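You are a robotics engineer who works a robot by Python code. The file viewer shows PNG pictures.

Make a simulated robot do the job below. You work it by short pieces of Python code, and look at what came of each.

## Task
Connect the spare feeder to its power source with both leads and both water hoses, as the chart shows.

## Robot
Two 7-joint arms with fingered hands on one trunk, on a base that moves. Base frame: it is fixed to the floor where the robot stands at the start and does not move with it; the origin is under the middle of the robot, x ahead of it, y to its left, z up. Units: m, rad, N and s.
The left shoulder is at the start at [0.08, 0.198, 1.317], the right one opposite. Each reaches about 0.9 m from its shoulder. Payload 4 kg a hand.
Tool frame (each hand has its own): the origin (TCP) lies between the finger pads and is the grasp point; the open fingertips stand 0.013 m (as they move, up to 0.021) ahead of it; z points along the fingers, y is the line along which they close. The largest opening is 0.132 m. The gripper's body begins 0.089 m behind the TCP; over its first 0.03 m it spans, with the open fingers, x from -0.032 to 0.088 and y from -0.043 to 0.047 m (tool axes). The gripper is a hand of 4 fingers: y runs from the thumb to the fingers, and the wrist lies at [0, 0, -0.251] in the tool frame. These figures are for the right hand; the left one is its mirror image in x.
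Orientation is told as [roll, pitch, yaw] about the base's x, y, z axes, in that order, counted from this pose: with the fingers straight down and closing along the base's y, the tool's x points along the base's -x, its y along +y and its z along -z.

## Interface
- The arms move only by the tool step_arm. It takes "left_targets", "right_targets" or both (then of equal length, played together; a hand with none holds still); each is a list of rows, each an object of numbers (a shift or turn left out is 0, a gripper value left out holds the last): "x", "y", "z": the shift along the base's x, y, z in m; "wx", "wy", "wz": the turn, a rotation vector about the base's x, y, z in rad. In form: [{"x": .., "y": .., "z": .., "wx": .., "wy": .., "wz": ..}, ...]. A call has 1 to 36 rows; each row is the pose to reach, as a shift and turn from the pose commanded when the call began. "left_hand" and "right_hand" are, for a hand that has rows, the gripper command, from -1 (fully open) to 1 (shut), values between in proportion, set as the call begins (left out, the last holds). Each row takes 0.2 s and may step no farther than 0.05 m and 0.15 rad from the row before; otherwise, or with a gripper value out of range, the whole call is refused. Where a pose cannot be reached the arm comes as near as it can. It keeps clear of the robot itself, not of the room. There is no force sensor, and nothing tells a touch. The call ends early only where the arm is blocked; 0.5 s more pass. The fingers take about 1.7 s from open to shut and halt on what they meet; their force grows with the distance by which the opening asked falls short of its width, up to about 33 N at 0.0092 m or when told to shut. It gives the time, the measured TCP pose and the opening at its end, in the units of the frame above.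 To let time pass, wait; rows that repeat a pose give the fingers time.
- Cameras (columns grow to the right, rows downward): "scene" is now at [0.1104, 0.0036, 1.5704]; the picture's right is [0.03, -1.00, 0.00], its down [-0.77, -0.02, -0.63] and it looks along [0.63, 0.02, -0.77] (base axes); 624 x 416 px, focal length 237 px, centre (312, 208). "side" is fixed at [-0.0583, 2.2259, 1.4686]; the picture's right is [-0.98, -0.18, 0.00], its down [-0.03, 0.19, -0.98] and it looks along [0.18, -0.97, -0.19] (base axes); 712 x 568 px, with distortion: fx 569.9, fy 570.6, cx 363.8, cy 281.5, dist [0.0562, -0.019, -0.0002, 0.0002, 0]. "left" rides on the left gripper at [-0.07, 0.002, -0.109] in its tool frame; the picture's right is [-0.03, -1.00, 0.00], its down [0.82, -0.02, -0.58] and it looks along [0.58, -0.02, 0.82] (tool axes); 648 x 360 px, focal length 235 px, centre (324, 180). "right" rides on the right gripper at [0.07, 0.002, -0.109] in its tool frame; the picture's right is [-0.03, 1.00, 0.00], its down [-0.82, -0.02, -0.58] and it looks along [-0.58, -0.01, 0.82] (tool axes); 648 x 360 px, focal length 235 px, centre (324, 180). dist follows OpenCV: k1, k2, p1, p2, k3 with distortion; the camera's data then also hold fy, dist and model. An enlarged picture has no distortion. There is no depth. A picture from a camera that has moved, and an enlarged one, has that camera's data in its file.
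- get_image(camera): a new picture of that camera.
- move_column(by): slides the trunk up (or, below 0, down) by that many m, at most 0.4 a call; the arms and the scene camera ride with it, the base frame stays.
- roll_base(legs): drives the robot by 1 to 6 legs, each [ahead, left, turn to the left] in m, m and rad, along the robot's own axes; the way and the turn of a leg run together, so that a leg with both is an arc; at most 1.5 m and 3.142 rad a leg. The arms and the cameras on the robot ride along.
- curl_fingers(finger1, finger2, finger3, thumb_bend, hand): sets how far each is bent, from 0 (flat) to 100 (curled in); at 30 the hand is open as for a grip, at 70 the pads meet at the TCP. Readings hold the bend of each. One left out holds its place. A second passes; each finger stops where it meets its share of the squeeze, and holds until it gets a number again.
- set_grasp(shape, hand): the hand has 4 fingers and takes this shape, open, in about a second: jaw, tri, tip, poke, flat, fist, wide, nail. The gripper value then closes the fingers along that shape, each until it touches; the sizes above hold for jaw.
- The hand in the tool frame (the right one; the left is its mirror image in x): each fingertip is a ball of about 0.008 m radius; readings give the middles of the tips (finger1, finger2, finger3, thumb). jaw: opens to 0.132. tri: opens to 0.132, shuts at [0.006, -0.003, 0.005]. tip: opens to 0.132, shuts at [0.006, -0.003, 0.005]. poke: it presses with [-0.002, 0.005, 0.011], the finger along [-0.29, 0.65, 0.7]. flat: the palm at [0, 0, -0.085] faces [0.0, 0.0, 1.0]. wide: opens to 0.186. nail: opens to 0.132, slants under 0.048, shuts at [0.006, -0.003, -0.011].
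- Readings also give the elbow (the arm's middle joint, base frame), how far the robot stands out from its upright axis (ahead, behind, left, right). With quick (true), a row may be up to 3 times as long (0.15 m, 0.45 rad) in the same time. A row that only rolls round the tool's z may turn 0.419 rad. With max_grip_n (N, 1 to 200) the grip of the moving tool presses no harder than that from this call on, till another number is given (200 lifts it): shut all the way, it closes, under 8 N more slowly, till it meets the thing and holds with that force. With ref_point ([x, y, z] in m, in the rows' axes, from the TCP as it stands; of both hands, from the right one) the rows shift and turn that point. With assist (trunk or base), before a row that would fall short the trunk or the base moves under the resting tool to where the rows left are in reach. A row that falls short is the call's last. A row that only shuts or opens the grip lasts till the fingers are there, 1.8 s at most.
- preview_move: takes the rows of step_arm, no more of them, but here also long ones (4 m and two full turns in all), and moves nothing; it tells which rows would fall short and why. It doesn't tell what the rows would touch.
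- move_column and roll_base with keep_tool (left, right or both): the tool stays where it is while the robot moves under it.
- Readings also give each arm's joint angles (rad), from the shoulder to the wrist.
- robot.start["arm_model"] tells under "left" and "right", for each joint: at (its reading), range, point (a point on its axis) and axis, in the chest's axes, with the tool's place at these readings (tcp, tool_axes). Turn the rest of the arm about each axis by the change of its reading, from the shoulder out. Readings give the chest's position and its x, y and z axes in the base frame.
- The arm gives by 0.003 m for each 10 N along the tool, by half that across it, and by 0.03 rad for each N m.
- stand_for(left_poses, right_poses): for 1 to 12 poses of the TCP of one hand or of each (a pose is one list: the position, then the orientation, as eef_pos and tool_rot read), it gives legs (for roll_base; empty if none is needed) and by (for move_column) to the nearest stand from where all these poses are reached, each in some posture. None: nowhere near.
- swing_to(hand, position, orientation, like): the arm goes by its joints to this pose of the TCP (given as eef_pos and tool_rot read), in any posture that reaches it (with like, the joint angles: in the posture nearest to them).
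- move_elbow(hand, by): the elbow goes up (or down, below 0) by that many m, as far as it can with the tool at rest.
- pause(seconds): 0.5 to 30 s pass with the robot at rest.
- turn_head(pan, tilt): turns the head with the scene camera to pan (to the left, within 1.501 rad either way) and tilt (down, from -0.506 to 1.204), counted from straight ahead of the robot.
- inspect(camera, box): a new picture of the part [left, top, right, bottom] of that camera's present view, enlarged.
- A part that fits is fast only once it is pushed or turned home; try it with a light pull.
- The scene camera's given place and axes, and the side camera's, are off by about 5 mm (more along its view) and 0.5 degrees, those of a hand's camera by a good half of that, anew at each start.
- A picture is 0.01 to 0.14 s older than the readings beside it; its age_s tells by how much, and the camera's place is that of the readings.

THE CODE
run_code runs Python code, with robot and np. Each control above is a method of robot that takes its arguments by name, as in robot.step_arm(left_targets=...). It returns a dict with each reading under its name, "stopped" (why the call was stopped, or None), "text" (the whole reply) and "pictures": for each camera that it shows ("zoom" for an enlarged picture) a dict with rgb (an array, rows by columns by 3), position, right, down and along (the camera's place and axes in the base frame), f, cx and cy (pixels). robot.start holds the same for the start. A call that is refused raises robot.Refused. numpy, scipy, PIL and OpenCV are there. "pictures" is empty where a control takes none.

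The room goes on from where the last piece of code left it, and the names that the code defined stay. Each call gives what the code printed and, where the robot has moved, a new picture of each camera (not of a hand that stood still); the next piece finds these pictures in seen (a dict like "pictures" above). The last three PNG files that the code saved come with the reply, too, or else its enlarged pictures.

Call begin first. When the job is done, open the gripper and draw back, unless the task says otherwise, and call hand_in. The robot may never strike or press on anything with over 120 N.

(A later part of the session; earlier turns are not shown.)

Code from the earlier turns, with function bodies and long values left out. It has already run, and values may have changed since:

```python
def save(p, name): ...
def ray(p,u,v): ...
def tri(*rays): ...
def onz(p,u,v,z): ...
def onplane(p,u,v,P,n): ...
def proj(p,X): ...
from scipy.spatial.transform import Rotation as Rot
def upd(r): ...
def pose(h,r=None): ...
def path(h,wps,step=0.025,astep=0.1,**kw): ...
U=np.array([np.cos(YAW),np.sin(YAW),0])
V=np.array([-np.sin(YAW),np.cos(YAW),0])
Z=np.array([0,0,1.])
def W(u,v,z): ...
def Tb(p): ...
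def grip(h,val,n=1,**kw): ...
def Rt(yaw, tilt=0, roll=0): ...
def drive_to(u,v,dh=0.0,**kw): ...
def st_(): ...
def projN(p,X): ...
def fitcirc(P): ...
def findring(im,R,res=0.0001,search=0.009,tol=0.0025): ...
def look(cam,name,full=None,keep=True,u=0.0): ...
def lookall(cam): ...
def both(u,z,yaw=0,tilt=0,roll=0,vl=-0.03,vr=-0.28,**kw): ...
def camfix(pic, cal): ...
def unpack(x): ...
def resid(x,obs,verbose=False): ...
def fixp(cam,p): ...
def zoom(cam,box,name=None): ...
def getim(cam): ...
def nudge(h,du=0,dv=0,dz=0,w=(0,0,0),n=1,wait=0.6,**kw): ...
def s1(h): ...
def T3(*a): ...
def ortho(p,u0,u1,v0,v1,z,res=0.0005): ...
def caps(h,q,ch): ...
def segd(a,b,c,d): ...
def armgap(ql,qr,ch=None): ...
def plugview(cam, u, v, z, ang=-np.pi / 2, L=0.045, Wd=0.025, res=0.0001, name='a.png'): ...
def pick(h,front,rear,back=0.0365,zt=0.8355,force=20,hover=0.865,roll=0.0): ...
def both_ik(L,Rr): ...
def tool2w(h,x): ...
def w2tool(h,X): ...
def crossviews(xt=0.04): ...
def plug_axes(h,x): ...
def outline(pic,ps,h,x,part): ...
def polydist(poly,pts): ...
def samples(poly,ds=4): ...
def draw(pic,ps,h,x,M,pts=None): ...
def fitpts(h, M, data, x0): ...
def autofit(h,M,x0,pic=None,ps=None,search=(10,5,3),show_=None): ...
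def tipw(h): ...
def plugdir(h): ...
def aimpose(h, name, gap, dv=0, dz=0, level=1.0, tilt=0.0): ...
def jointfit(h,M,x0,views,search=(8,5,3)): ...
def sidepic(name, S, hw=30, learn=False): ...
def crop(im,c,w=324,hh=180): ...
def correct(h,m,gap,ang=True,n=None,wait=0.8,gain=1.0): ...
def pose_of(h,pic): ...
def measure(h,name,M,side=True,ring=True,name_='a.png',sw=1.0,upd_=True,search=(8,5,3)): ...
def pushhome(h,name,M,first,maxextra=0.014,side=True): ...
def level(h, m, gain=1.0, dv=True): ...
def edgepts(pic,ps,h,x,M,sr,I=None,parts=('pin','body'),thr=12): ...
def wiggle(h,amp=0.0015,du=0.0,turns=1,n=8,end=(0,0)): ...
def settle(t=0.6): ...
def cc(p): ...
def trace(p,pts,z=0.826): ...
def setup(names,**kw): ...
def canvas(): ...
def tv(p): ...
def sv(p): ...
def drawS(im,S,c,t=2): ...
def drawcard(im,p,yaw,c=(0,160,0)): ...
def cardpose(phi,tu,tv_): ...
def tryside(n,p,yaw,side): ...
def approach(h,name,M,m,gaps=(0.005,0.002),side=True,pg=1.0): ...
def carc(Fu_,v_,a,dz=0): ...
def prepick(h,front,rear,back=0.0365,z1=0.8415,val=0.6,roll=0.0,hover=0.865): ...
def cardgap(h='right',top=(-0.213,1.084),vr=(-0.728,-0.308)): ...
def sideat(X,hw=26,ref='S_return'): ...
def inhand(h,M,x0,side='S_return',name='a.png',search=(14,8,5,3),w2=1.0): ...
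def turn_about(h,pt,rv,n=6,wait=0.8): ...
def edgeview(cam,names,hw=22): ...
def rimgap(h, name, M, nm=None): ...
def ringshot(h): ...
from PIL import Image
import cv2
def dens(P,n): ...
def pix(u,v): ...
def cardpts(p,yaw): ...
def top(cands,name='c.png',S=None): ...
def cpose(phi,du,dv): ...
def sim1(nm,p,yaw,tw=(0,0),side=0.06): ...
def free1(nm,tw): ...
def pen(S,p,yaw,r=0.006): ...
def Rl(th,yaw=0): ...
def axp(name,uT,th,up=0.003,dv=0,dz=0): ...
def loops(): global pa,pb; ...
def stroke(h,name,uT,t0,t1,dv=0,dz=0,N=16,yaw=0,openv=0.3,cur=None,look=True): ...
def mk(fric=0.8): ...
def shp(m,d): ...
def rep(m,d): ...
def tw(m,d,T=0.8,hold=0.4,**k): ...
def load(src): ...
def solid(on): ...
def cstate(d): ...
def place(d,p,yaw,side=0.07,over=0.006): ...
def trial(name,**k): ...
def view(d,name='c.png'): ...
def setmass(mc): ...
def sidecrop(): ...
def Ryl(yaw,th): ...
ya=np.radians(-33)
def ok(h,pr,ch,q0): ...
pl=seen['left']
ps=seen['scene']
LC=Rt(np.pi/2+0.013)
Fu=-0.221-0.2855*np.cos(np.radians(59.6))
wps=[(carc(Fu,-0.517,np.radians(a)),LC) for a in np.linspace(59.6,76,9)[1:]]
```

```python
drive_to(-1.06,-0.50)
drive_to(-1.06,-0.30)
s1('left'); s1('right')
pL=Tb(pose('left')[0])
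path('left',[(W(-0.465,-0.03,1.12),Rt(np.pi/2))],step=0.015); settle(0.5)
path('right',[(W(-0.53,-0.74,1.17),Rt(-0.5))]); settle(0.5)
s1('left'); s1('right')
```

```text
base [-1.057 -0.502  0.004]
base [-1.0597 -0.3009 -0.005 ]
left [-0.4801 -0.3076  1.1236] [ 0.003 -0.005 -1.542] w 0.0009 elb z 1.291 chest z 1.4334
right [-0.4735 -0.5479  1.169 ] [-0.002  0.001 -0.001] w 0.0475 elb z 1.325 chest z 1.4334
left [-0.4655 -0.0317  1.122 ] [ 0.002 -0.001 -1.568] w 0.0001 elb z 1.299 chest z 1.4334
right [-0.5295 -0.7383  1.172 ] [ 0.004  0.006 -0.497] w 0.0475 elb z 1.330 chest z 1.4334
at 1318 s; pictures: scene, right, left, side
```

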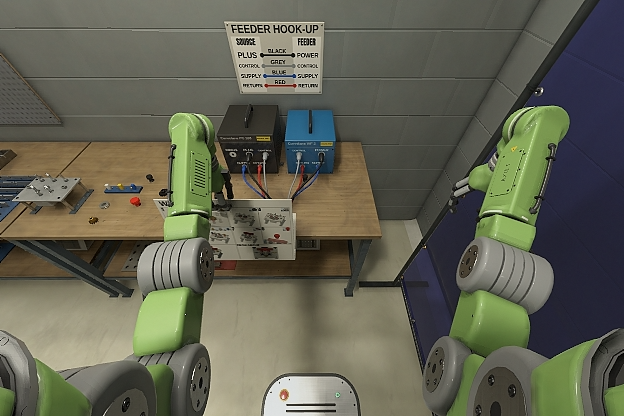

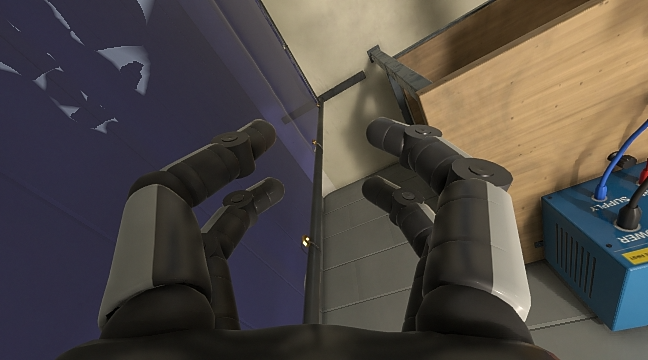

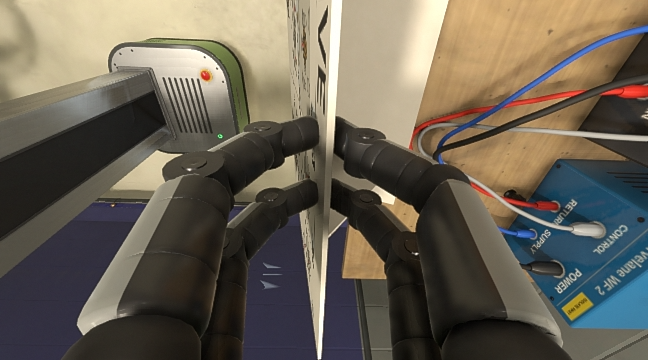

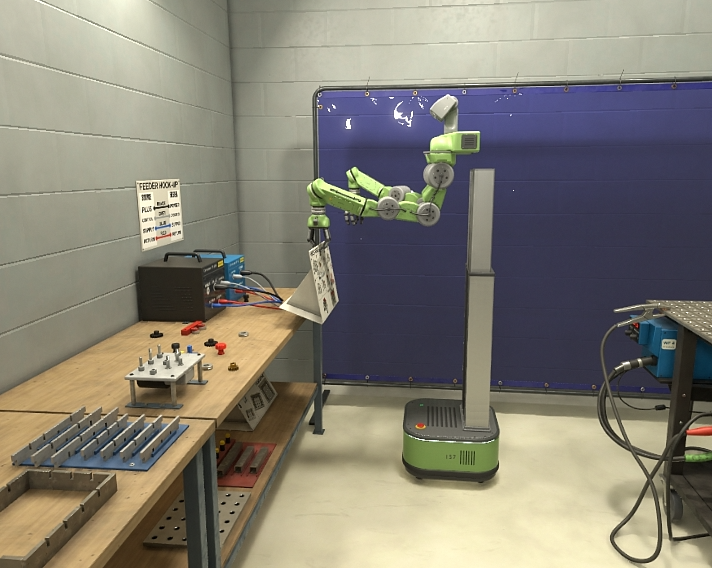

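```python
drive_to(-1.06,-0.30,0.55,keep_tool='left'); s1('left'); s1('right')
drive_to(-0.855,-0.30,0.55,keep_tool='left'); s1('left'); s1('right')
r=robot.turn_head(pan=-0.35,tilt=0.95); upd(r)
```

```text
base [-1.0565 -0.3007  0.56  ]
left [-0.4642 -0.0292  1.1219] [ 0.    -0.005 -1.564] w 0.0001 elb z 1.364 chest z 1.433
right [-0.3794 -0.3902  1.1723] [0.002 0.005 0.064] w 0.0475 elb z 1.329 chest z 1.433
base [-0.855  -0.3015  0.549 ]
left [-0.4628 -0.0256  1.1245] [-0.005 -0.006 -1.563] w 0.0001 elb z 1.282 chest z 1.4329
right [-0.1749 -0.3936  1.1717] [0.001 0.006 0.055] w 0.0475 elb z 1.327 chest z 1.4329
at 1331 s; pictures: scene, right, left, side
```

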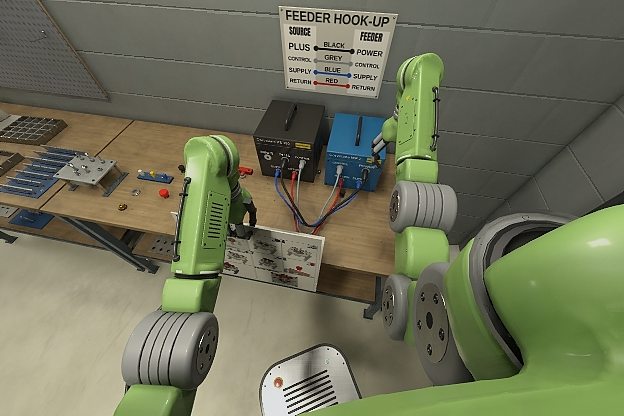

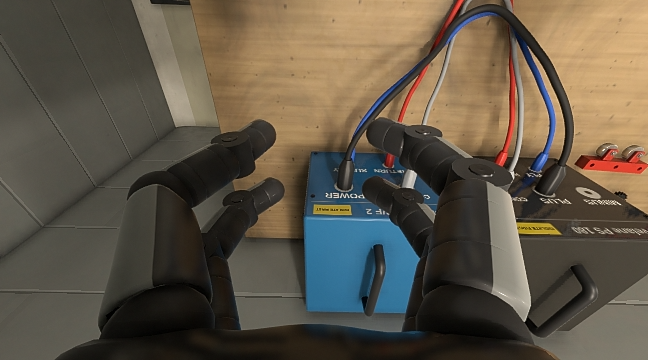

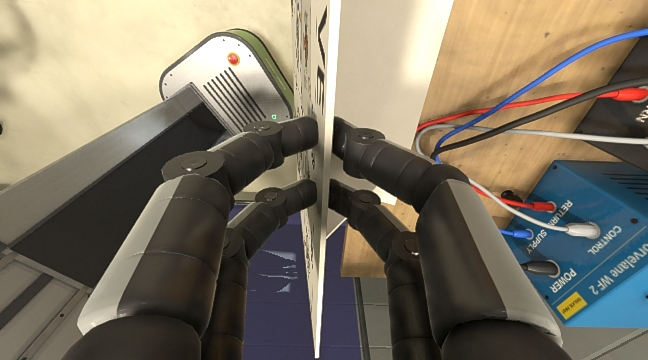

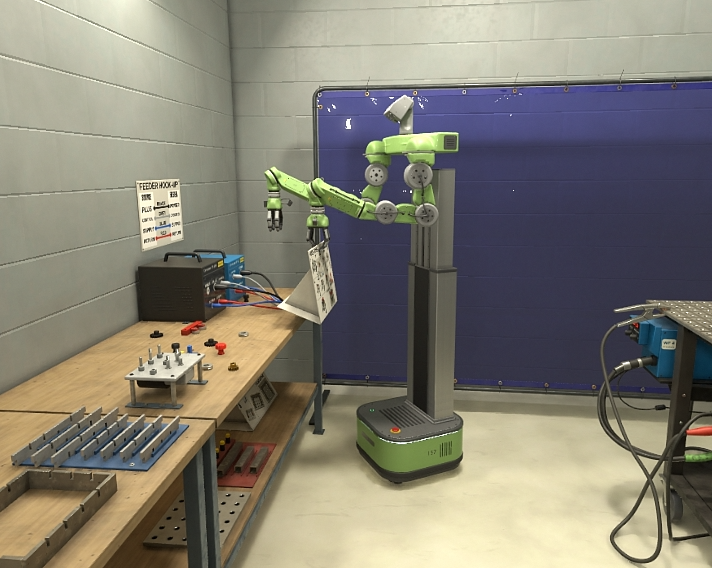

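```python
grip('right',-0.35)
RY=Rt(np.radians(-33))
path('right',[(W(-0.175,-0.30,1.10),Rt(np.radians(-20))),(W(-0.175,-0.238,0.99),RY)]); settle(0.5); s1('right'); s1('left')
pr=seen['right'] if False else getim('right')
im=pr['rgb'].copy()
for z in (0.9,0.85):
    for sx in (-0.018,0.018):
        for sy in (-0.05,0.05):
            X=W(-0.175,-0.238,z)+RY@np.array([sx,sy,0]); c=proj(pr,X); cv2.circle(im,(int(c[0]),int(c[1])),3,(0,255,0) if z>0.87 else (255,255,0),-1)
Image.fromarray(im).resize((1296,720)).save('c.png')
```

```text
right [-0.175  -0.2394  0.9875] [-0.001 -0.005 -0.579] w 0.0866 elb z 1.220 chest z 1.4318
left [-0.4631 -0.0254  1.1246] [-0.005 -0.006 -1.563] w 0.0001 elb z 1.282 chest z 1.4318
at 1337 s; pictures: scene, right, side, c.png
```

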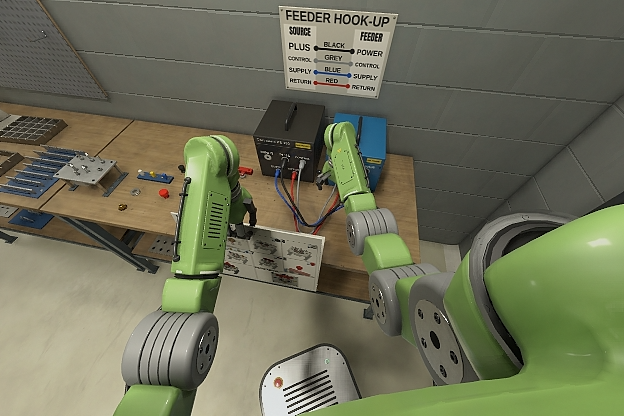

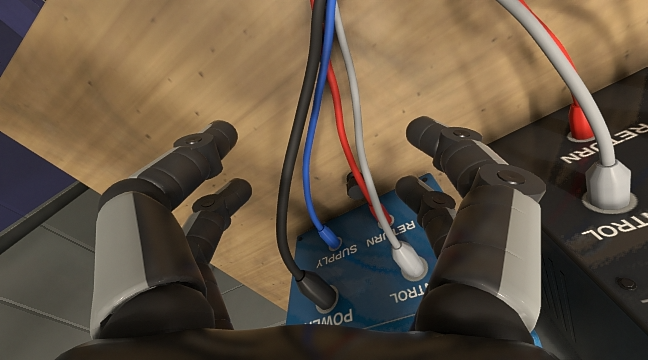

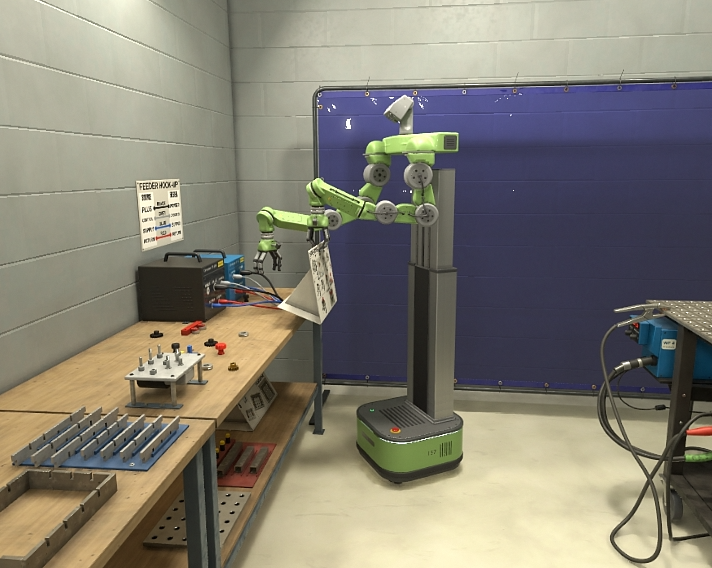

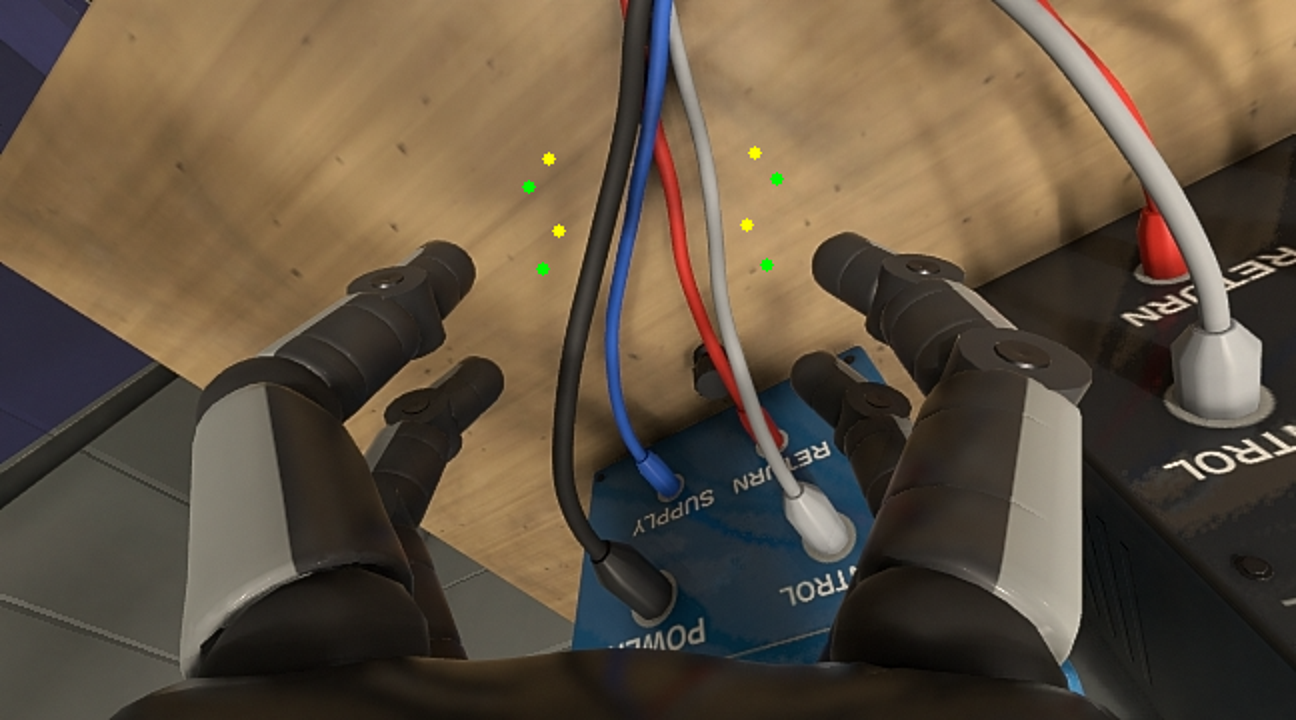

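```python
path('right',[(W(-0.175,-0.238,0.88),RY)],step=0.02)
path('right',[(W(-0.175,-0.238,0.841),RY)],step=0.01); settle(0.5); s1('right')
grip('right',1.0,max_grip_n=7); settle(1.0); s1('right'); s1('left')
pb=zoom('side',[200,210,360,340],'b.png')
```

```text
right [-0.1766 -0.2386  0.8396] [ 0.003  0.001 -0.577] w 0.0866 elb z 1.213 chest z 1.4318
right [-0.1765 -0.2386  0.8396] [ 0.003  0.001 -0.577] w 0.0001 elb z 1.213 chest z 1.4318
left [-0.463  -0.0253  1.1246] [-0.005 -0.006 -1.563] w 0.0001 elb z 1.282 chest z 1.4318
at 1345 s; pictures: scene, right, side, b.png
```

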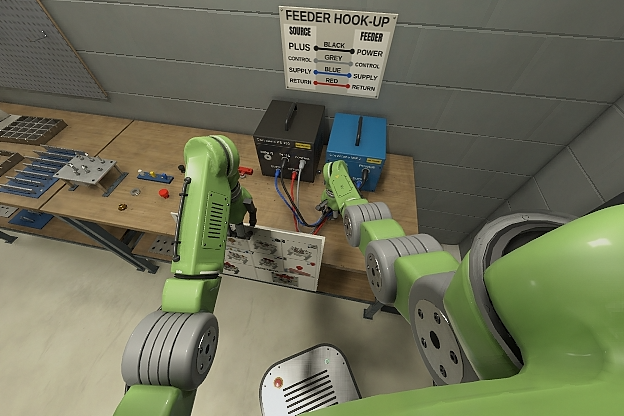

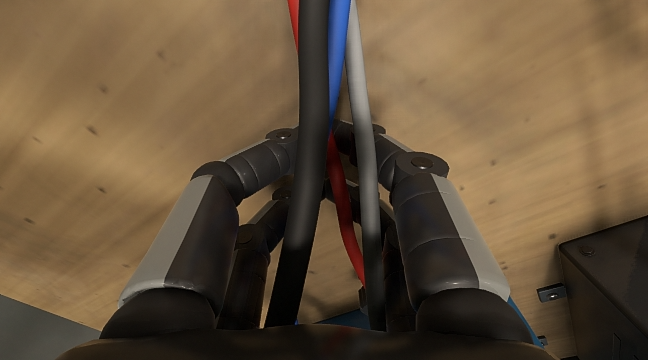

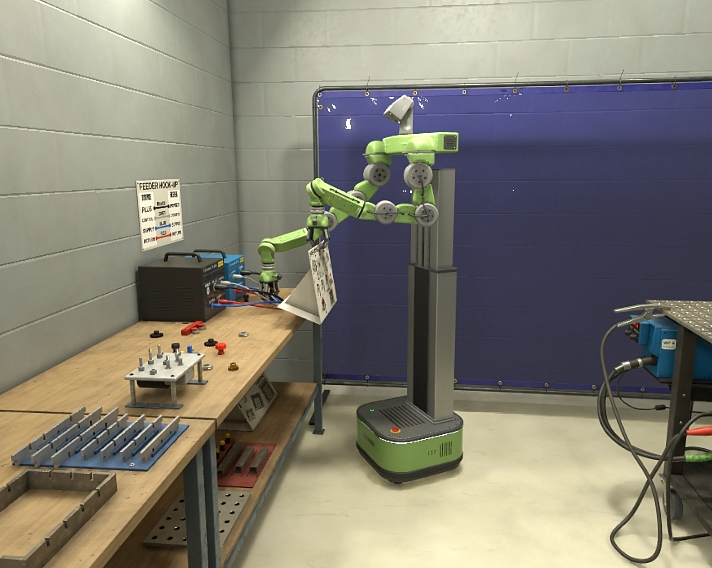

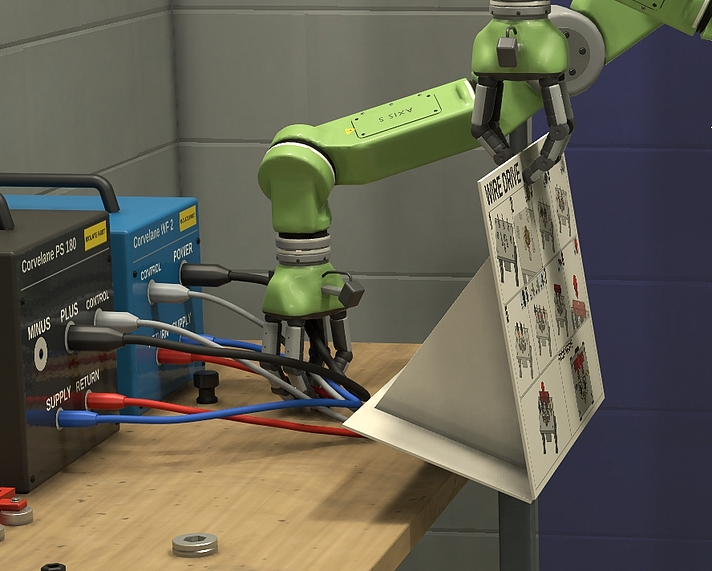

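```python
path('right',[(W(-0.172,-0.232,0.875),Ryl(ya,4)),(W(-0.168,-0.218,0.903),Ryl(ya,8))],step=0.008); settle(0.8); s1('right')
pb=zoom('side',[200,210,360,340],'b.png')
getim('left'); zoom('left',[330,30,620,260],'a.png')
```

```text
right [-0.1665 -0.2199  0.9009] [ 0.135 -0.037 -0.578] w 0.0001 elb z 1.188 chest z 1.4347
at 1350 s; pictures: scene, right, side, b.png, a.png
```

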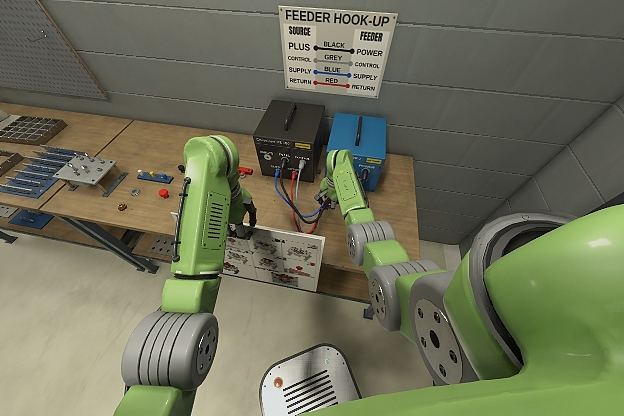

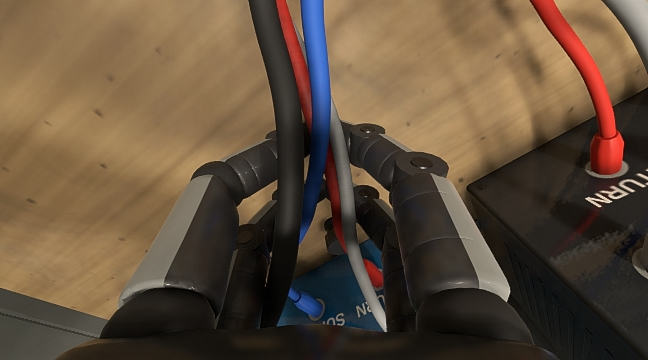

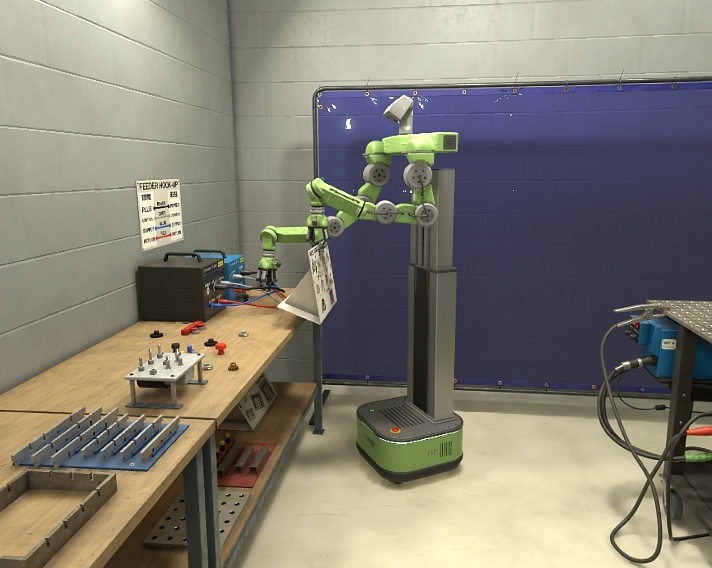

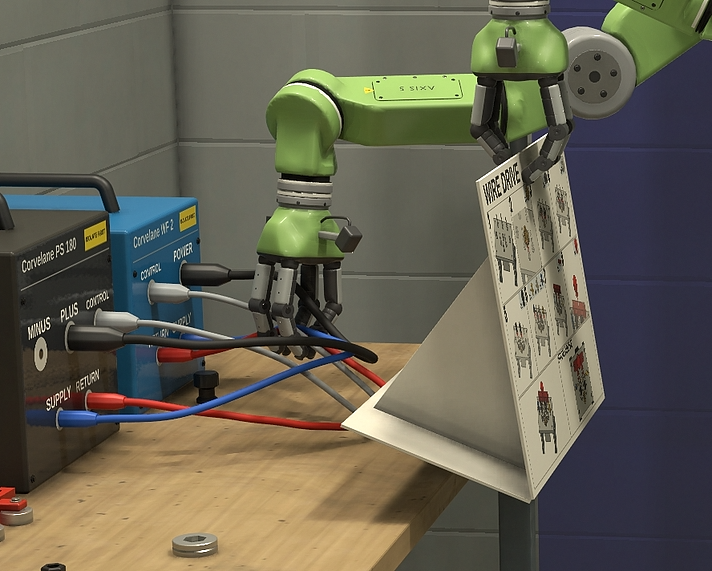

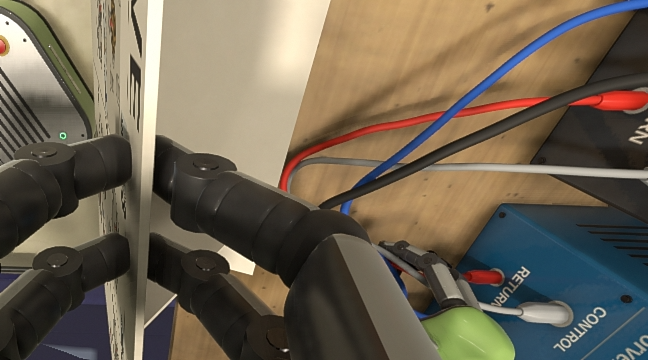

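```python
pl=zoom('left',[380,80,520,190],'a.png')
pa=zoom('scene',[270,175,350,245],'c.png')
pb=zoom('side',[240,275,310,325],'b.png')
```

```text
at 1350 s; pictures: a.png, c.png, b.png
```

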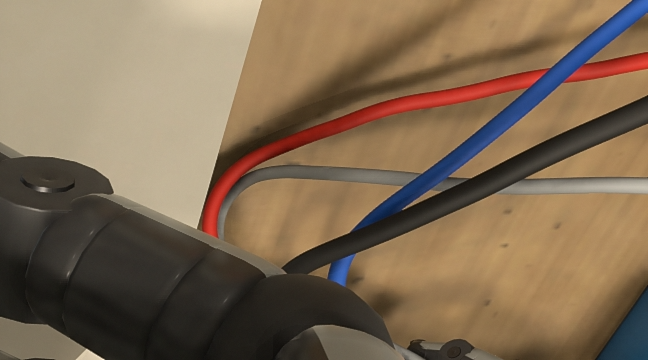

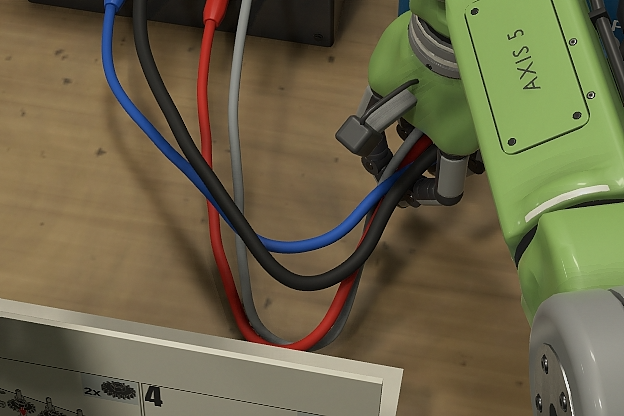

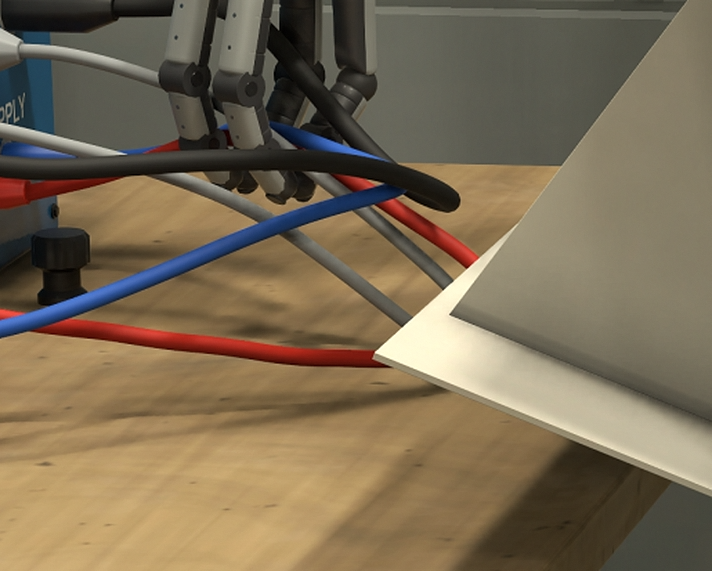

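```python
for n,a,b in [('grey',(225,205),(270,340)),('red',(212,205),(262,343)),('greyL',(275,173),(247,305))]:
    print(n,tri(ray(pl,*a),ray(pa,*b)))
def Rc(yaw,lean,pitch):
    n=U*np.cos(yaw)+V*np.sin(yaw); l=np.cross(Z,n)
    return Rot.from_rotvec(l*np.radians(pitch)).as_matrix()@Ryl(yaw,lean)
path('right',[(W(-0.195,-0.198,0.925),Rc(np.radians(-28),8,10))],step=0.006); settle(0.8); s1('right')
pl=zoom('left',[380,80,520,190],'a.png')
pa=zoom('scene',[270,175,350,245],'c.png')
pb=zoom('side',[240,275,310,325],'b.png')
```

```text
grey (array([ 0.7522, -0.259 ,  0.855 ]), [0.0039, 0.0039])
red (array([ 0.7427, -0.2562,  0.8633]), [0.0026, 0.0026])
greyL (array([ 0.7704, -0.237 ,  0.8597]), [0.0028, 0.0028])
right [-0.193  -0.1989  0.9268] [ 0.185  0.132 -0.495] w 0.0001 elb z 1.200 chest z 1.433
at 1353 s; pictures: scene, right, side, a.png, c.png, b.png
```

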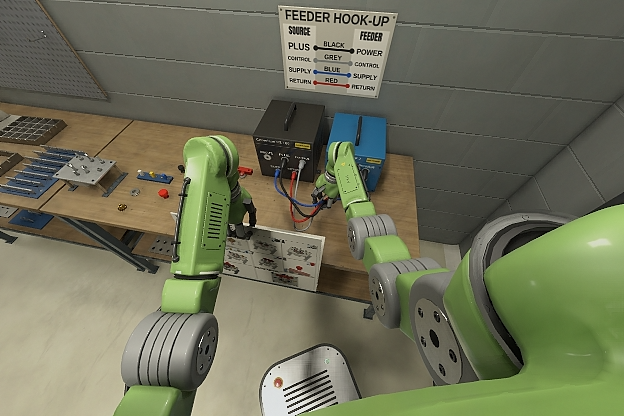

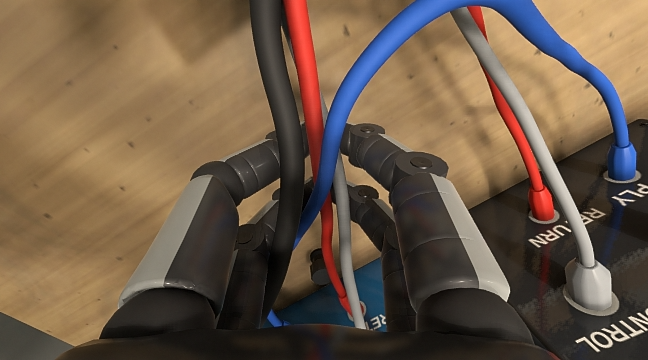

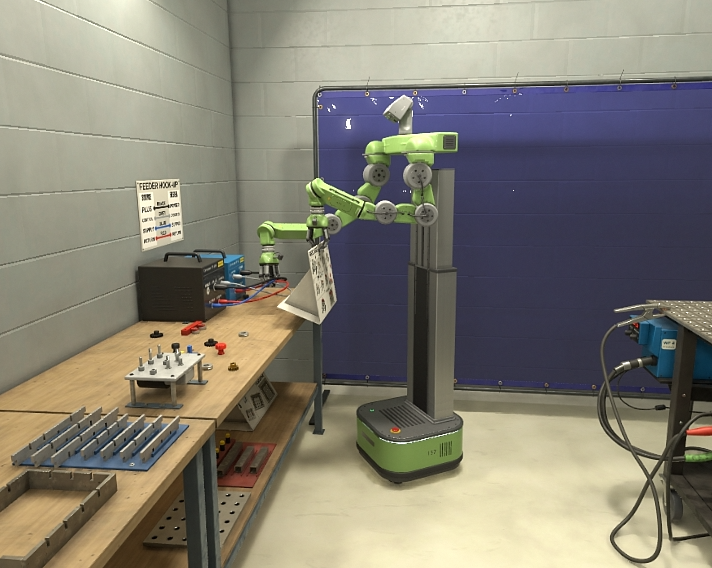

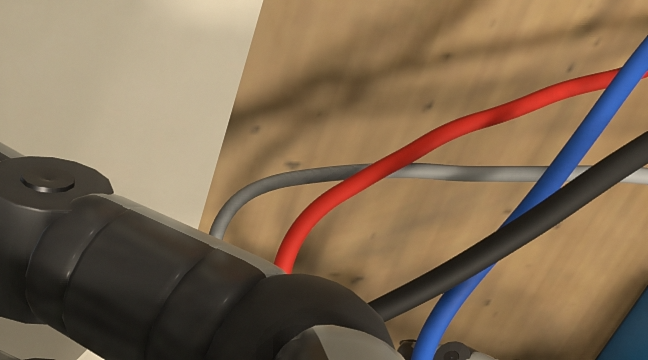

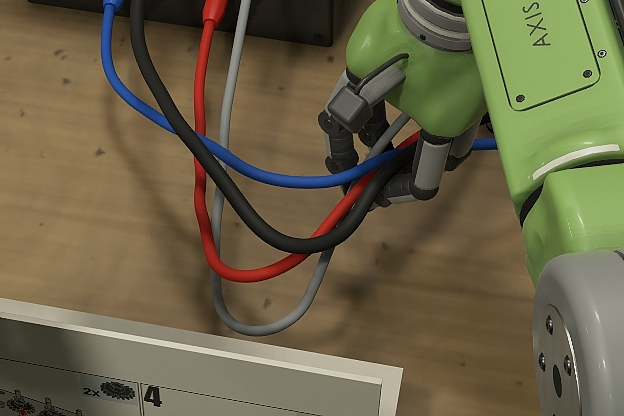

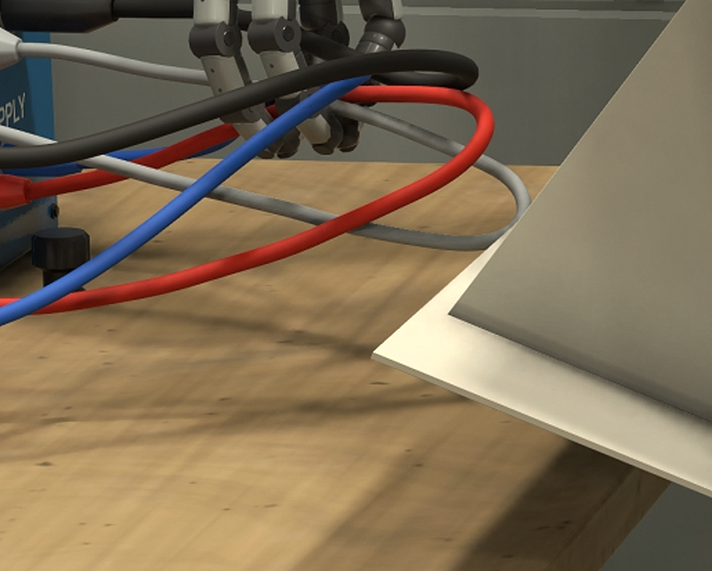

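```python
for n,a,b in [('grey',(255,331),(523,215)),('red',(245,275),(485,130)),('black',(300,245),(470,70))]:
    X=tri(ray(pa,*a),ray(pb,*b)); print(n,Tb(X[0]),X[1])
def cardside(pts,vL,box):
    for n,c in pts.items(): print(n,np.round(Tb(onplane(pb,c[0],c[1],W(0,vL,0),V))-[0,0,0.0075],4))
pb=zoom('side',[200,210,360,340],'b.png')
cardside(dict(rear=(343,426),front=(531,500),top=(477,180)),0.185,None)
pl=getim('left'); s1('left')
```

```text
grey [-0.3144 -0.136   0.9037] [0.0041, 0.0041]
red [-0.2995 -0.1279  0.9443] [0.0039, 0.0039]
black [-0.2849 -0.1599  0.9655] [0.0037, 0.0037]
rear [-0.3299  0.185   0.9099]
front [-0.5061  0.185   0.8444]
top [-0.461   0.185   1.1423]
left [-0.462  -0.0274  1.1246] [-0.005 -0.006 -1.563] w 0.0001 elb z 1.282 chest z 1.433
at 1353 s; pictures: b.png
```

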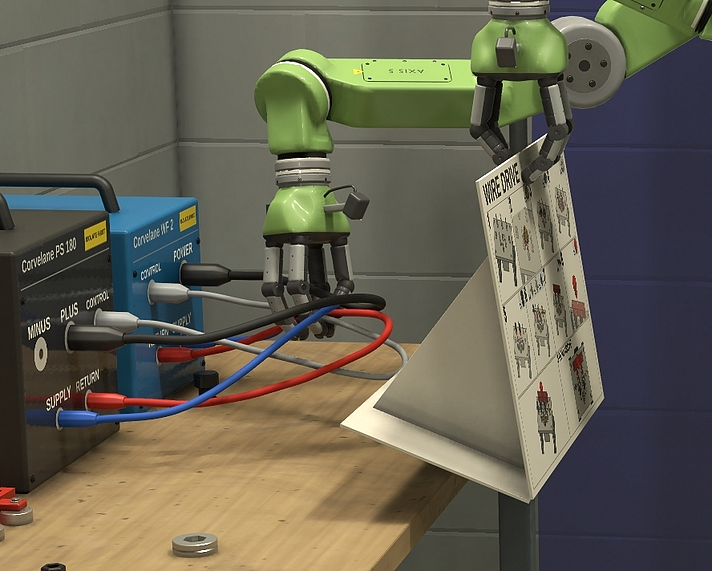

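```python
LC=Rt(np.pi/2)
path('left',[(W(-0.462,-0.065,1.12),LC),(W(-0.462,-0.065,1.083),LC),(W(-0.41,-0.065,1.083),LC)],step=0.008); settle(0.8); s1('left')
pb=zoom('side',[200,210,360,340],'b.png')
```

```text
left [-0.4125 -0.0613  1.087 ] [-0.    -0.002 -1.572] w 0.0001 elb z 1.254 chest z 1.433
at 1358 s; pictures: scene, left, side, b.png
```

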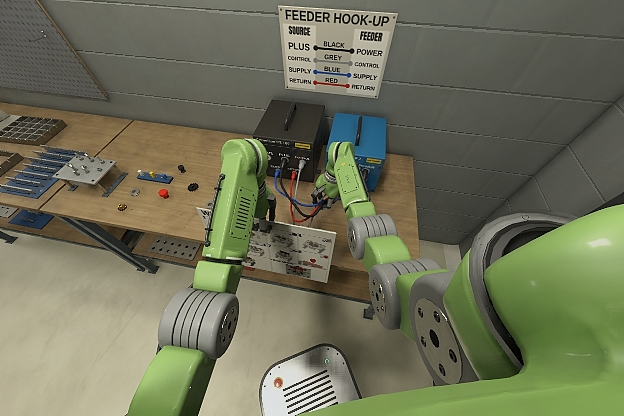

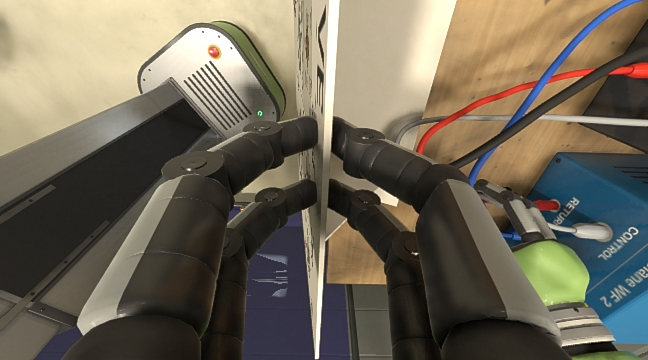

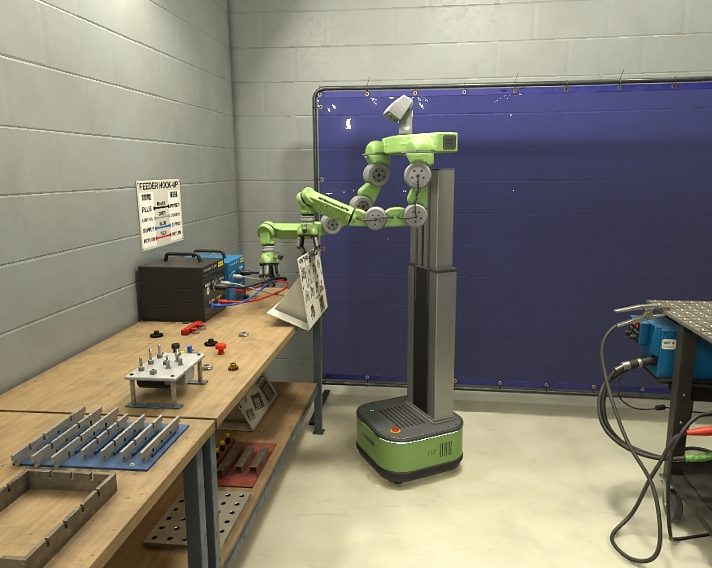

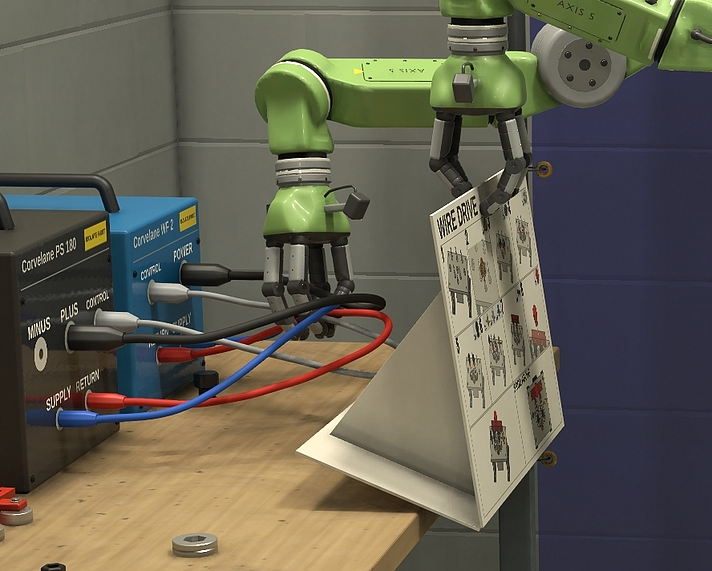

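```python
s1('left')
path('left',[(W(u_,-0.065,z_),LC) for u_,z_ in [(-0.391,1.0905),(-0.359,1.089),(-0.327,1.083),(-0.296,1.0745)]],step=0.006); settle(0.8); s1('left')
pb=zoom('side',[200,210,360,340],'b.png')
```

```text
left [-0.4125 -0.0613  1.087 ] [-0.    -0.002 -1.572] w 0.0001 elb z 1.254 chest z 1.433
left [-0.2976 -0.0663  1.0747] [-0.01   0.006 -1.574] w 0.0001 elb z 1.299 chest z 1.433
at 1364 s; pictures: scene, left, side, b.png
```

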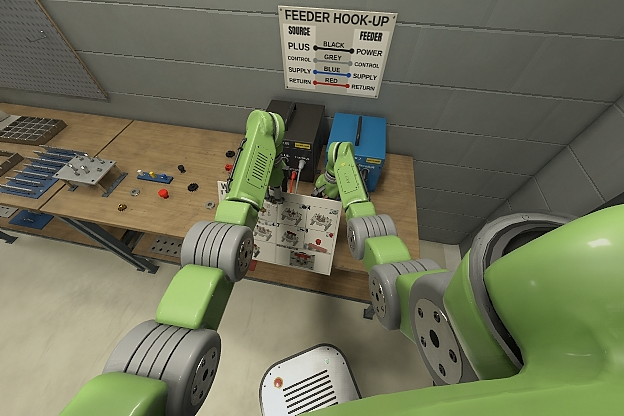

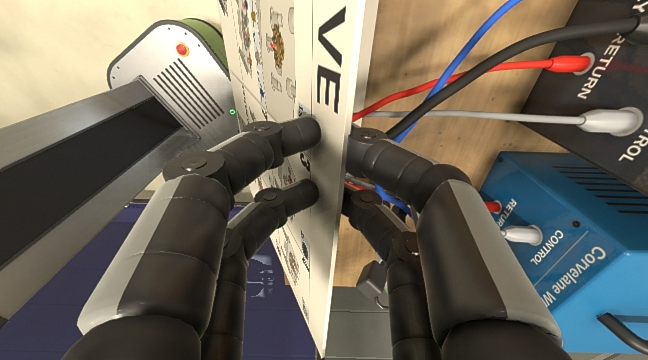

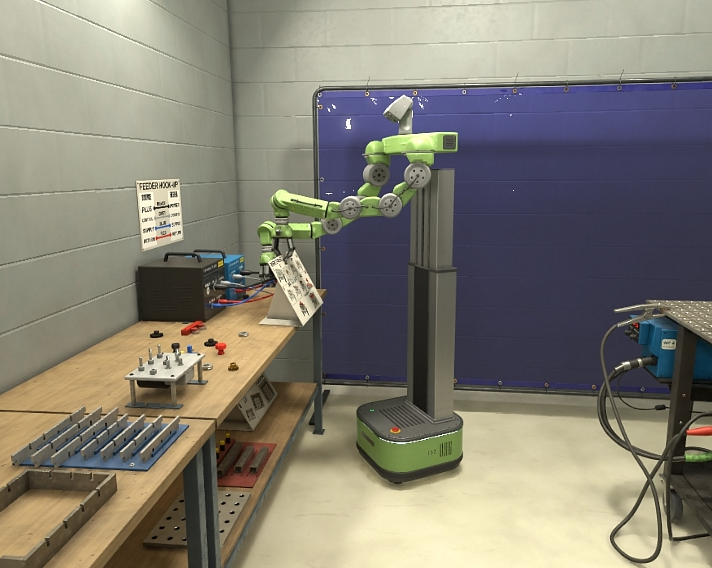

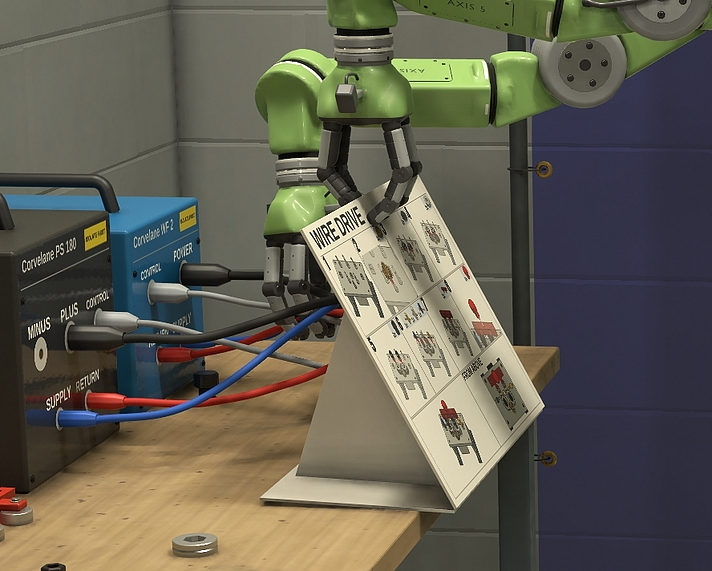

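```python
nudge('left',dz=0.002)
drive_to(-0.765,-0.30,0.55,keep_tool='both'); s1('left'); s1('right')
pb=zoom('side',[200,210,360,340],'b.png')
getim('right')
```

```text
base [-0.7663 -0.2987  0.554 ]
left [-0.2984 -0.0656  1.0775] [-0.007  0.001 -1.574] w 0.0001 elb z 1.253 chest z 1.4329
right [-0.1952 -0.1991  0.9274] [ 0.187  0.129 -0.492] w 0.0001 elb z 1.153 chest z 1.4329
at 1368 s; pictures: scene, left, side, b.png
```

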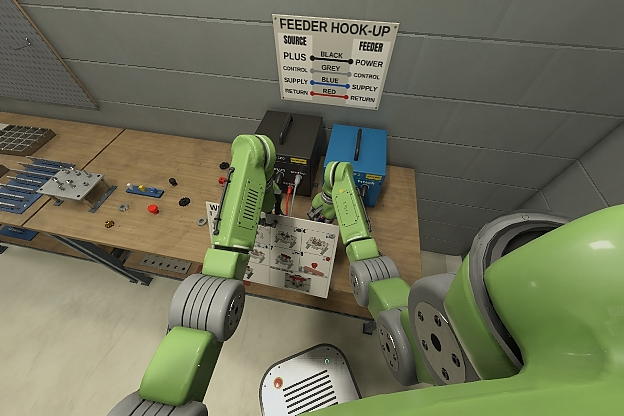

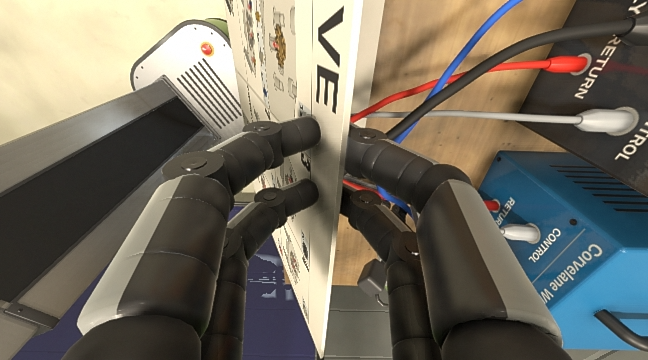

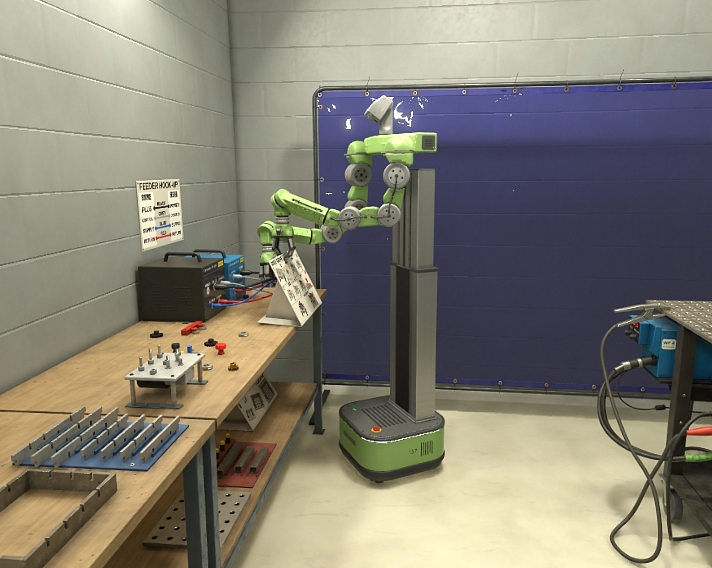

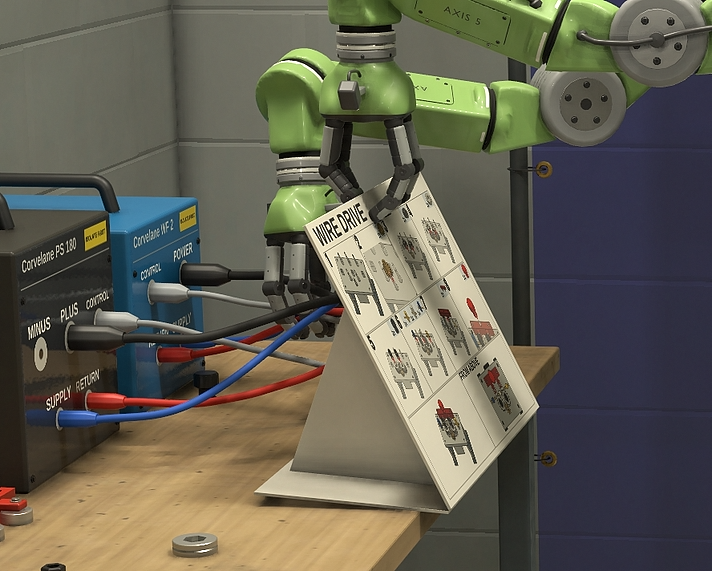

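```python
path('right',[(W(-0.160,-0.196,0.925),Rc(np.radians(-33),8,18))],step=0.006,astep=0.04); settle(0.5); s1('right')
path('left',[(W(-0.24,-0.062,1.076),Rt(np.radians(90-16)))],step=0.006,astep=0.03); settle(0.8); s1('left')
pb=zoom('side',[200,210,360,340],'b.png')
```

```text
right [-0.1661 -0.1922  0.9298] [ 0.218  0.263 -0.596] w 0.0001 elb z 1.174 chest z 1.4324
left [-0.2401 -0.0617  1.0778] [-0.003  0.004 -1.843] w 0.0007 elb z 1.286 chest z 1.4324
at 1374 s; pictures: scene, right, left, side, b.png
```

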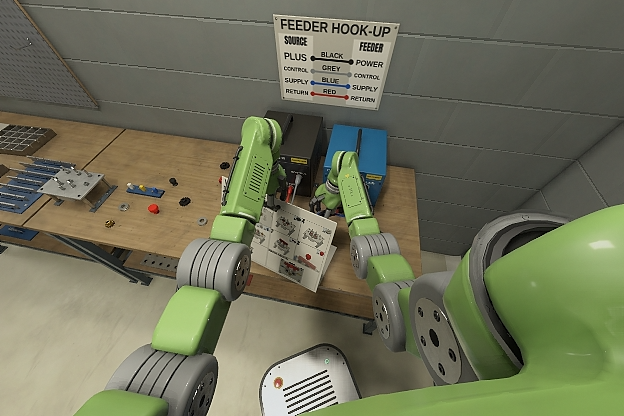

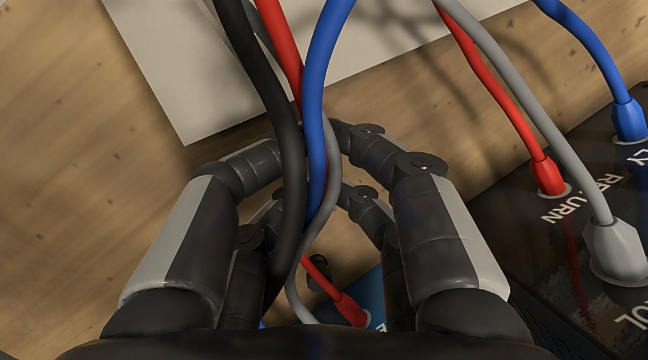

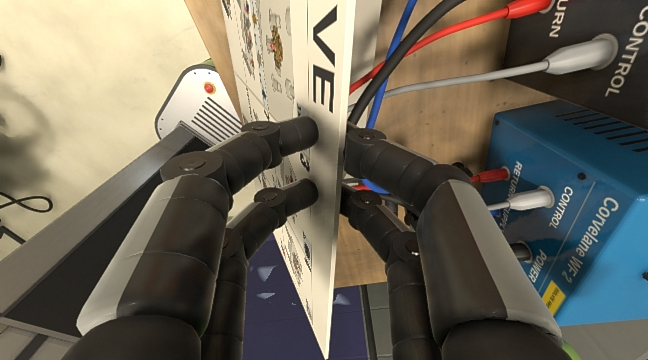

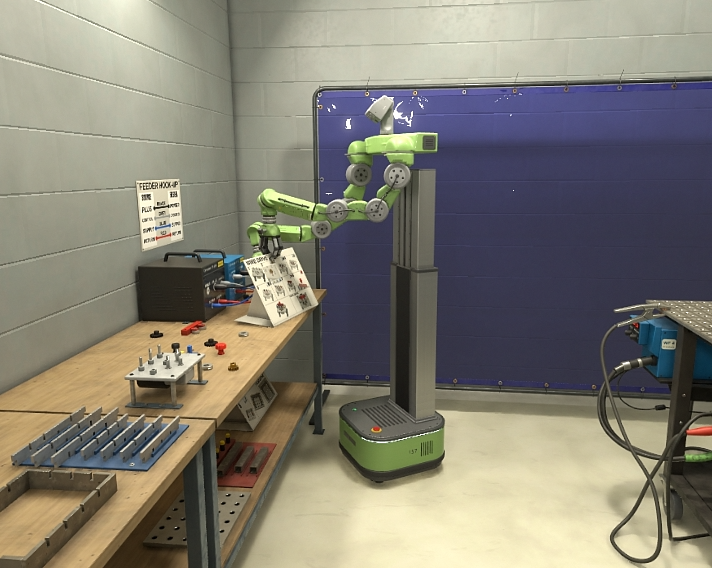

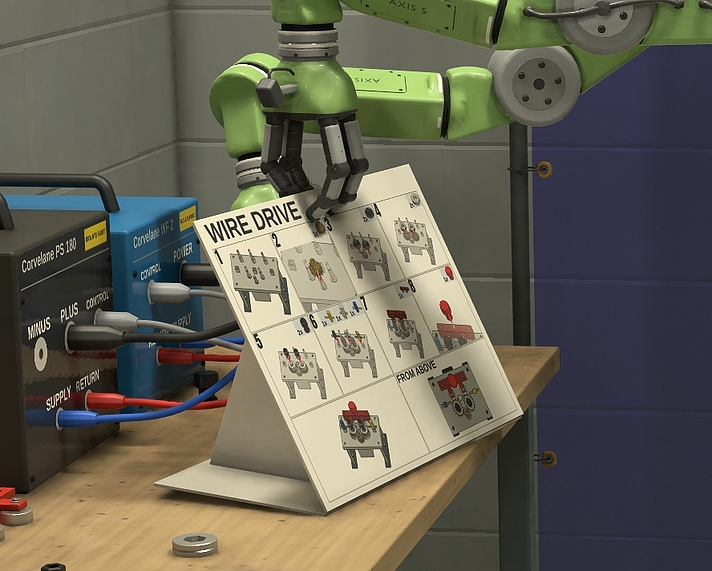

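```python
s1('right')
pc,yc,disp=cpose(25,-0.024,-0.032); nC=np.array([np.cos(yc),np.sin(yc)]); T=pc[:2]+0.1445*nC; print(pc,disp,T)
path('left',[(W(T[0],T[1],1.075),Rt(np.pi/2+yc))],step=0.005,astep=0.03); settle(0.8); s1('left'); s1('right')
pb=zoom('side',[200,210,360,340],'b.png')
save(getim('right'),'a.png')
```

```text
right [-0.166  -0.1922  0.9298] [ 0.219  0.262 -0.594] w 0.0001 elb z 1.181 chest z 1.4324
[-0.3127 -0.0012  0.    ] [0.018 0.031 0.04  0.061] [-0.1818 -0.0622]
left [-0.1802 -0.0632  1.0752] [ 0.002  0.006 -2.011] w 0.0001 elb z 1.336 chest z 1.4324
right [-0.1645 -0.1923  0.9286] [ 0.218  0.261 -0.599] w 0.0001 elb z 1.181 chest z 1.4324
at 1378 s; pictures: scene, left, side, b.png, a.png
```

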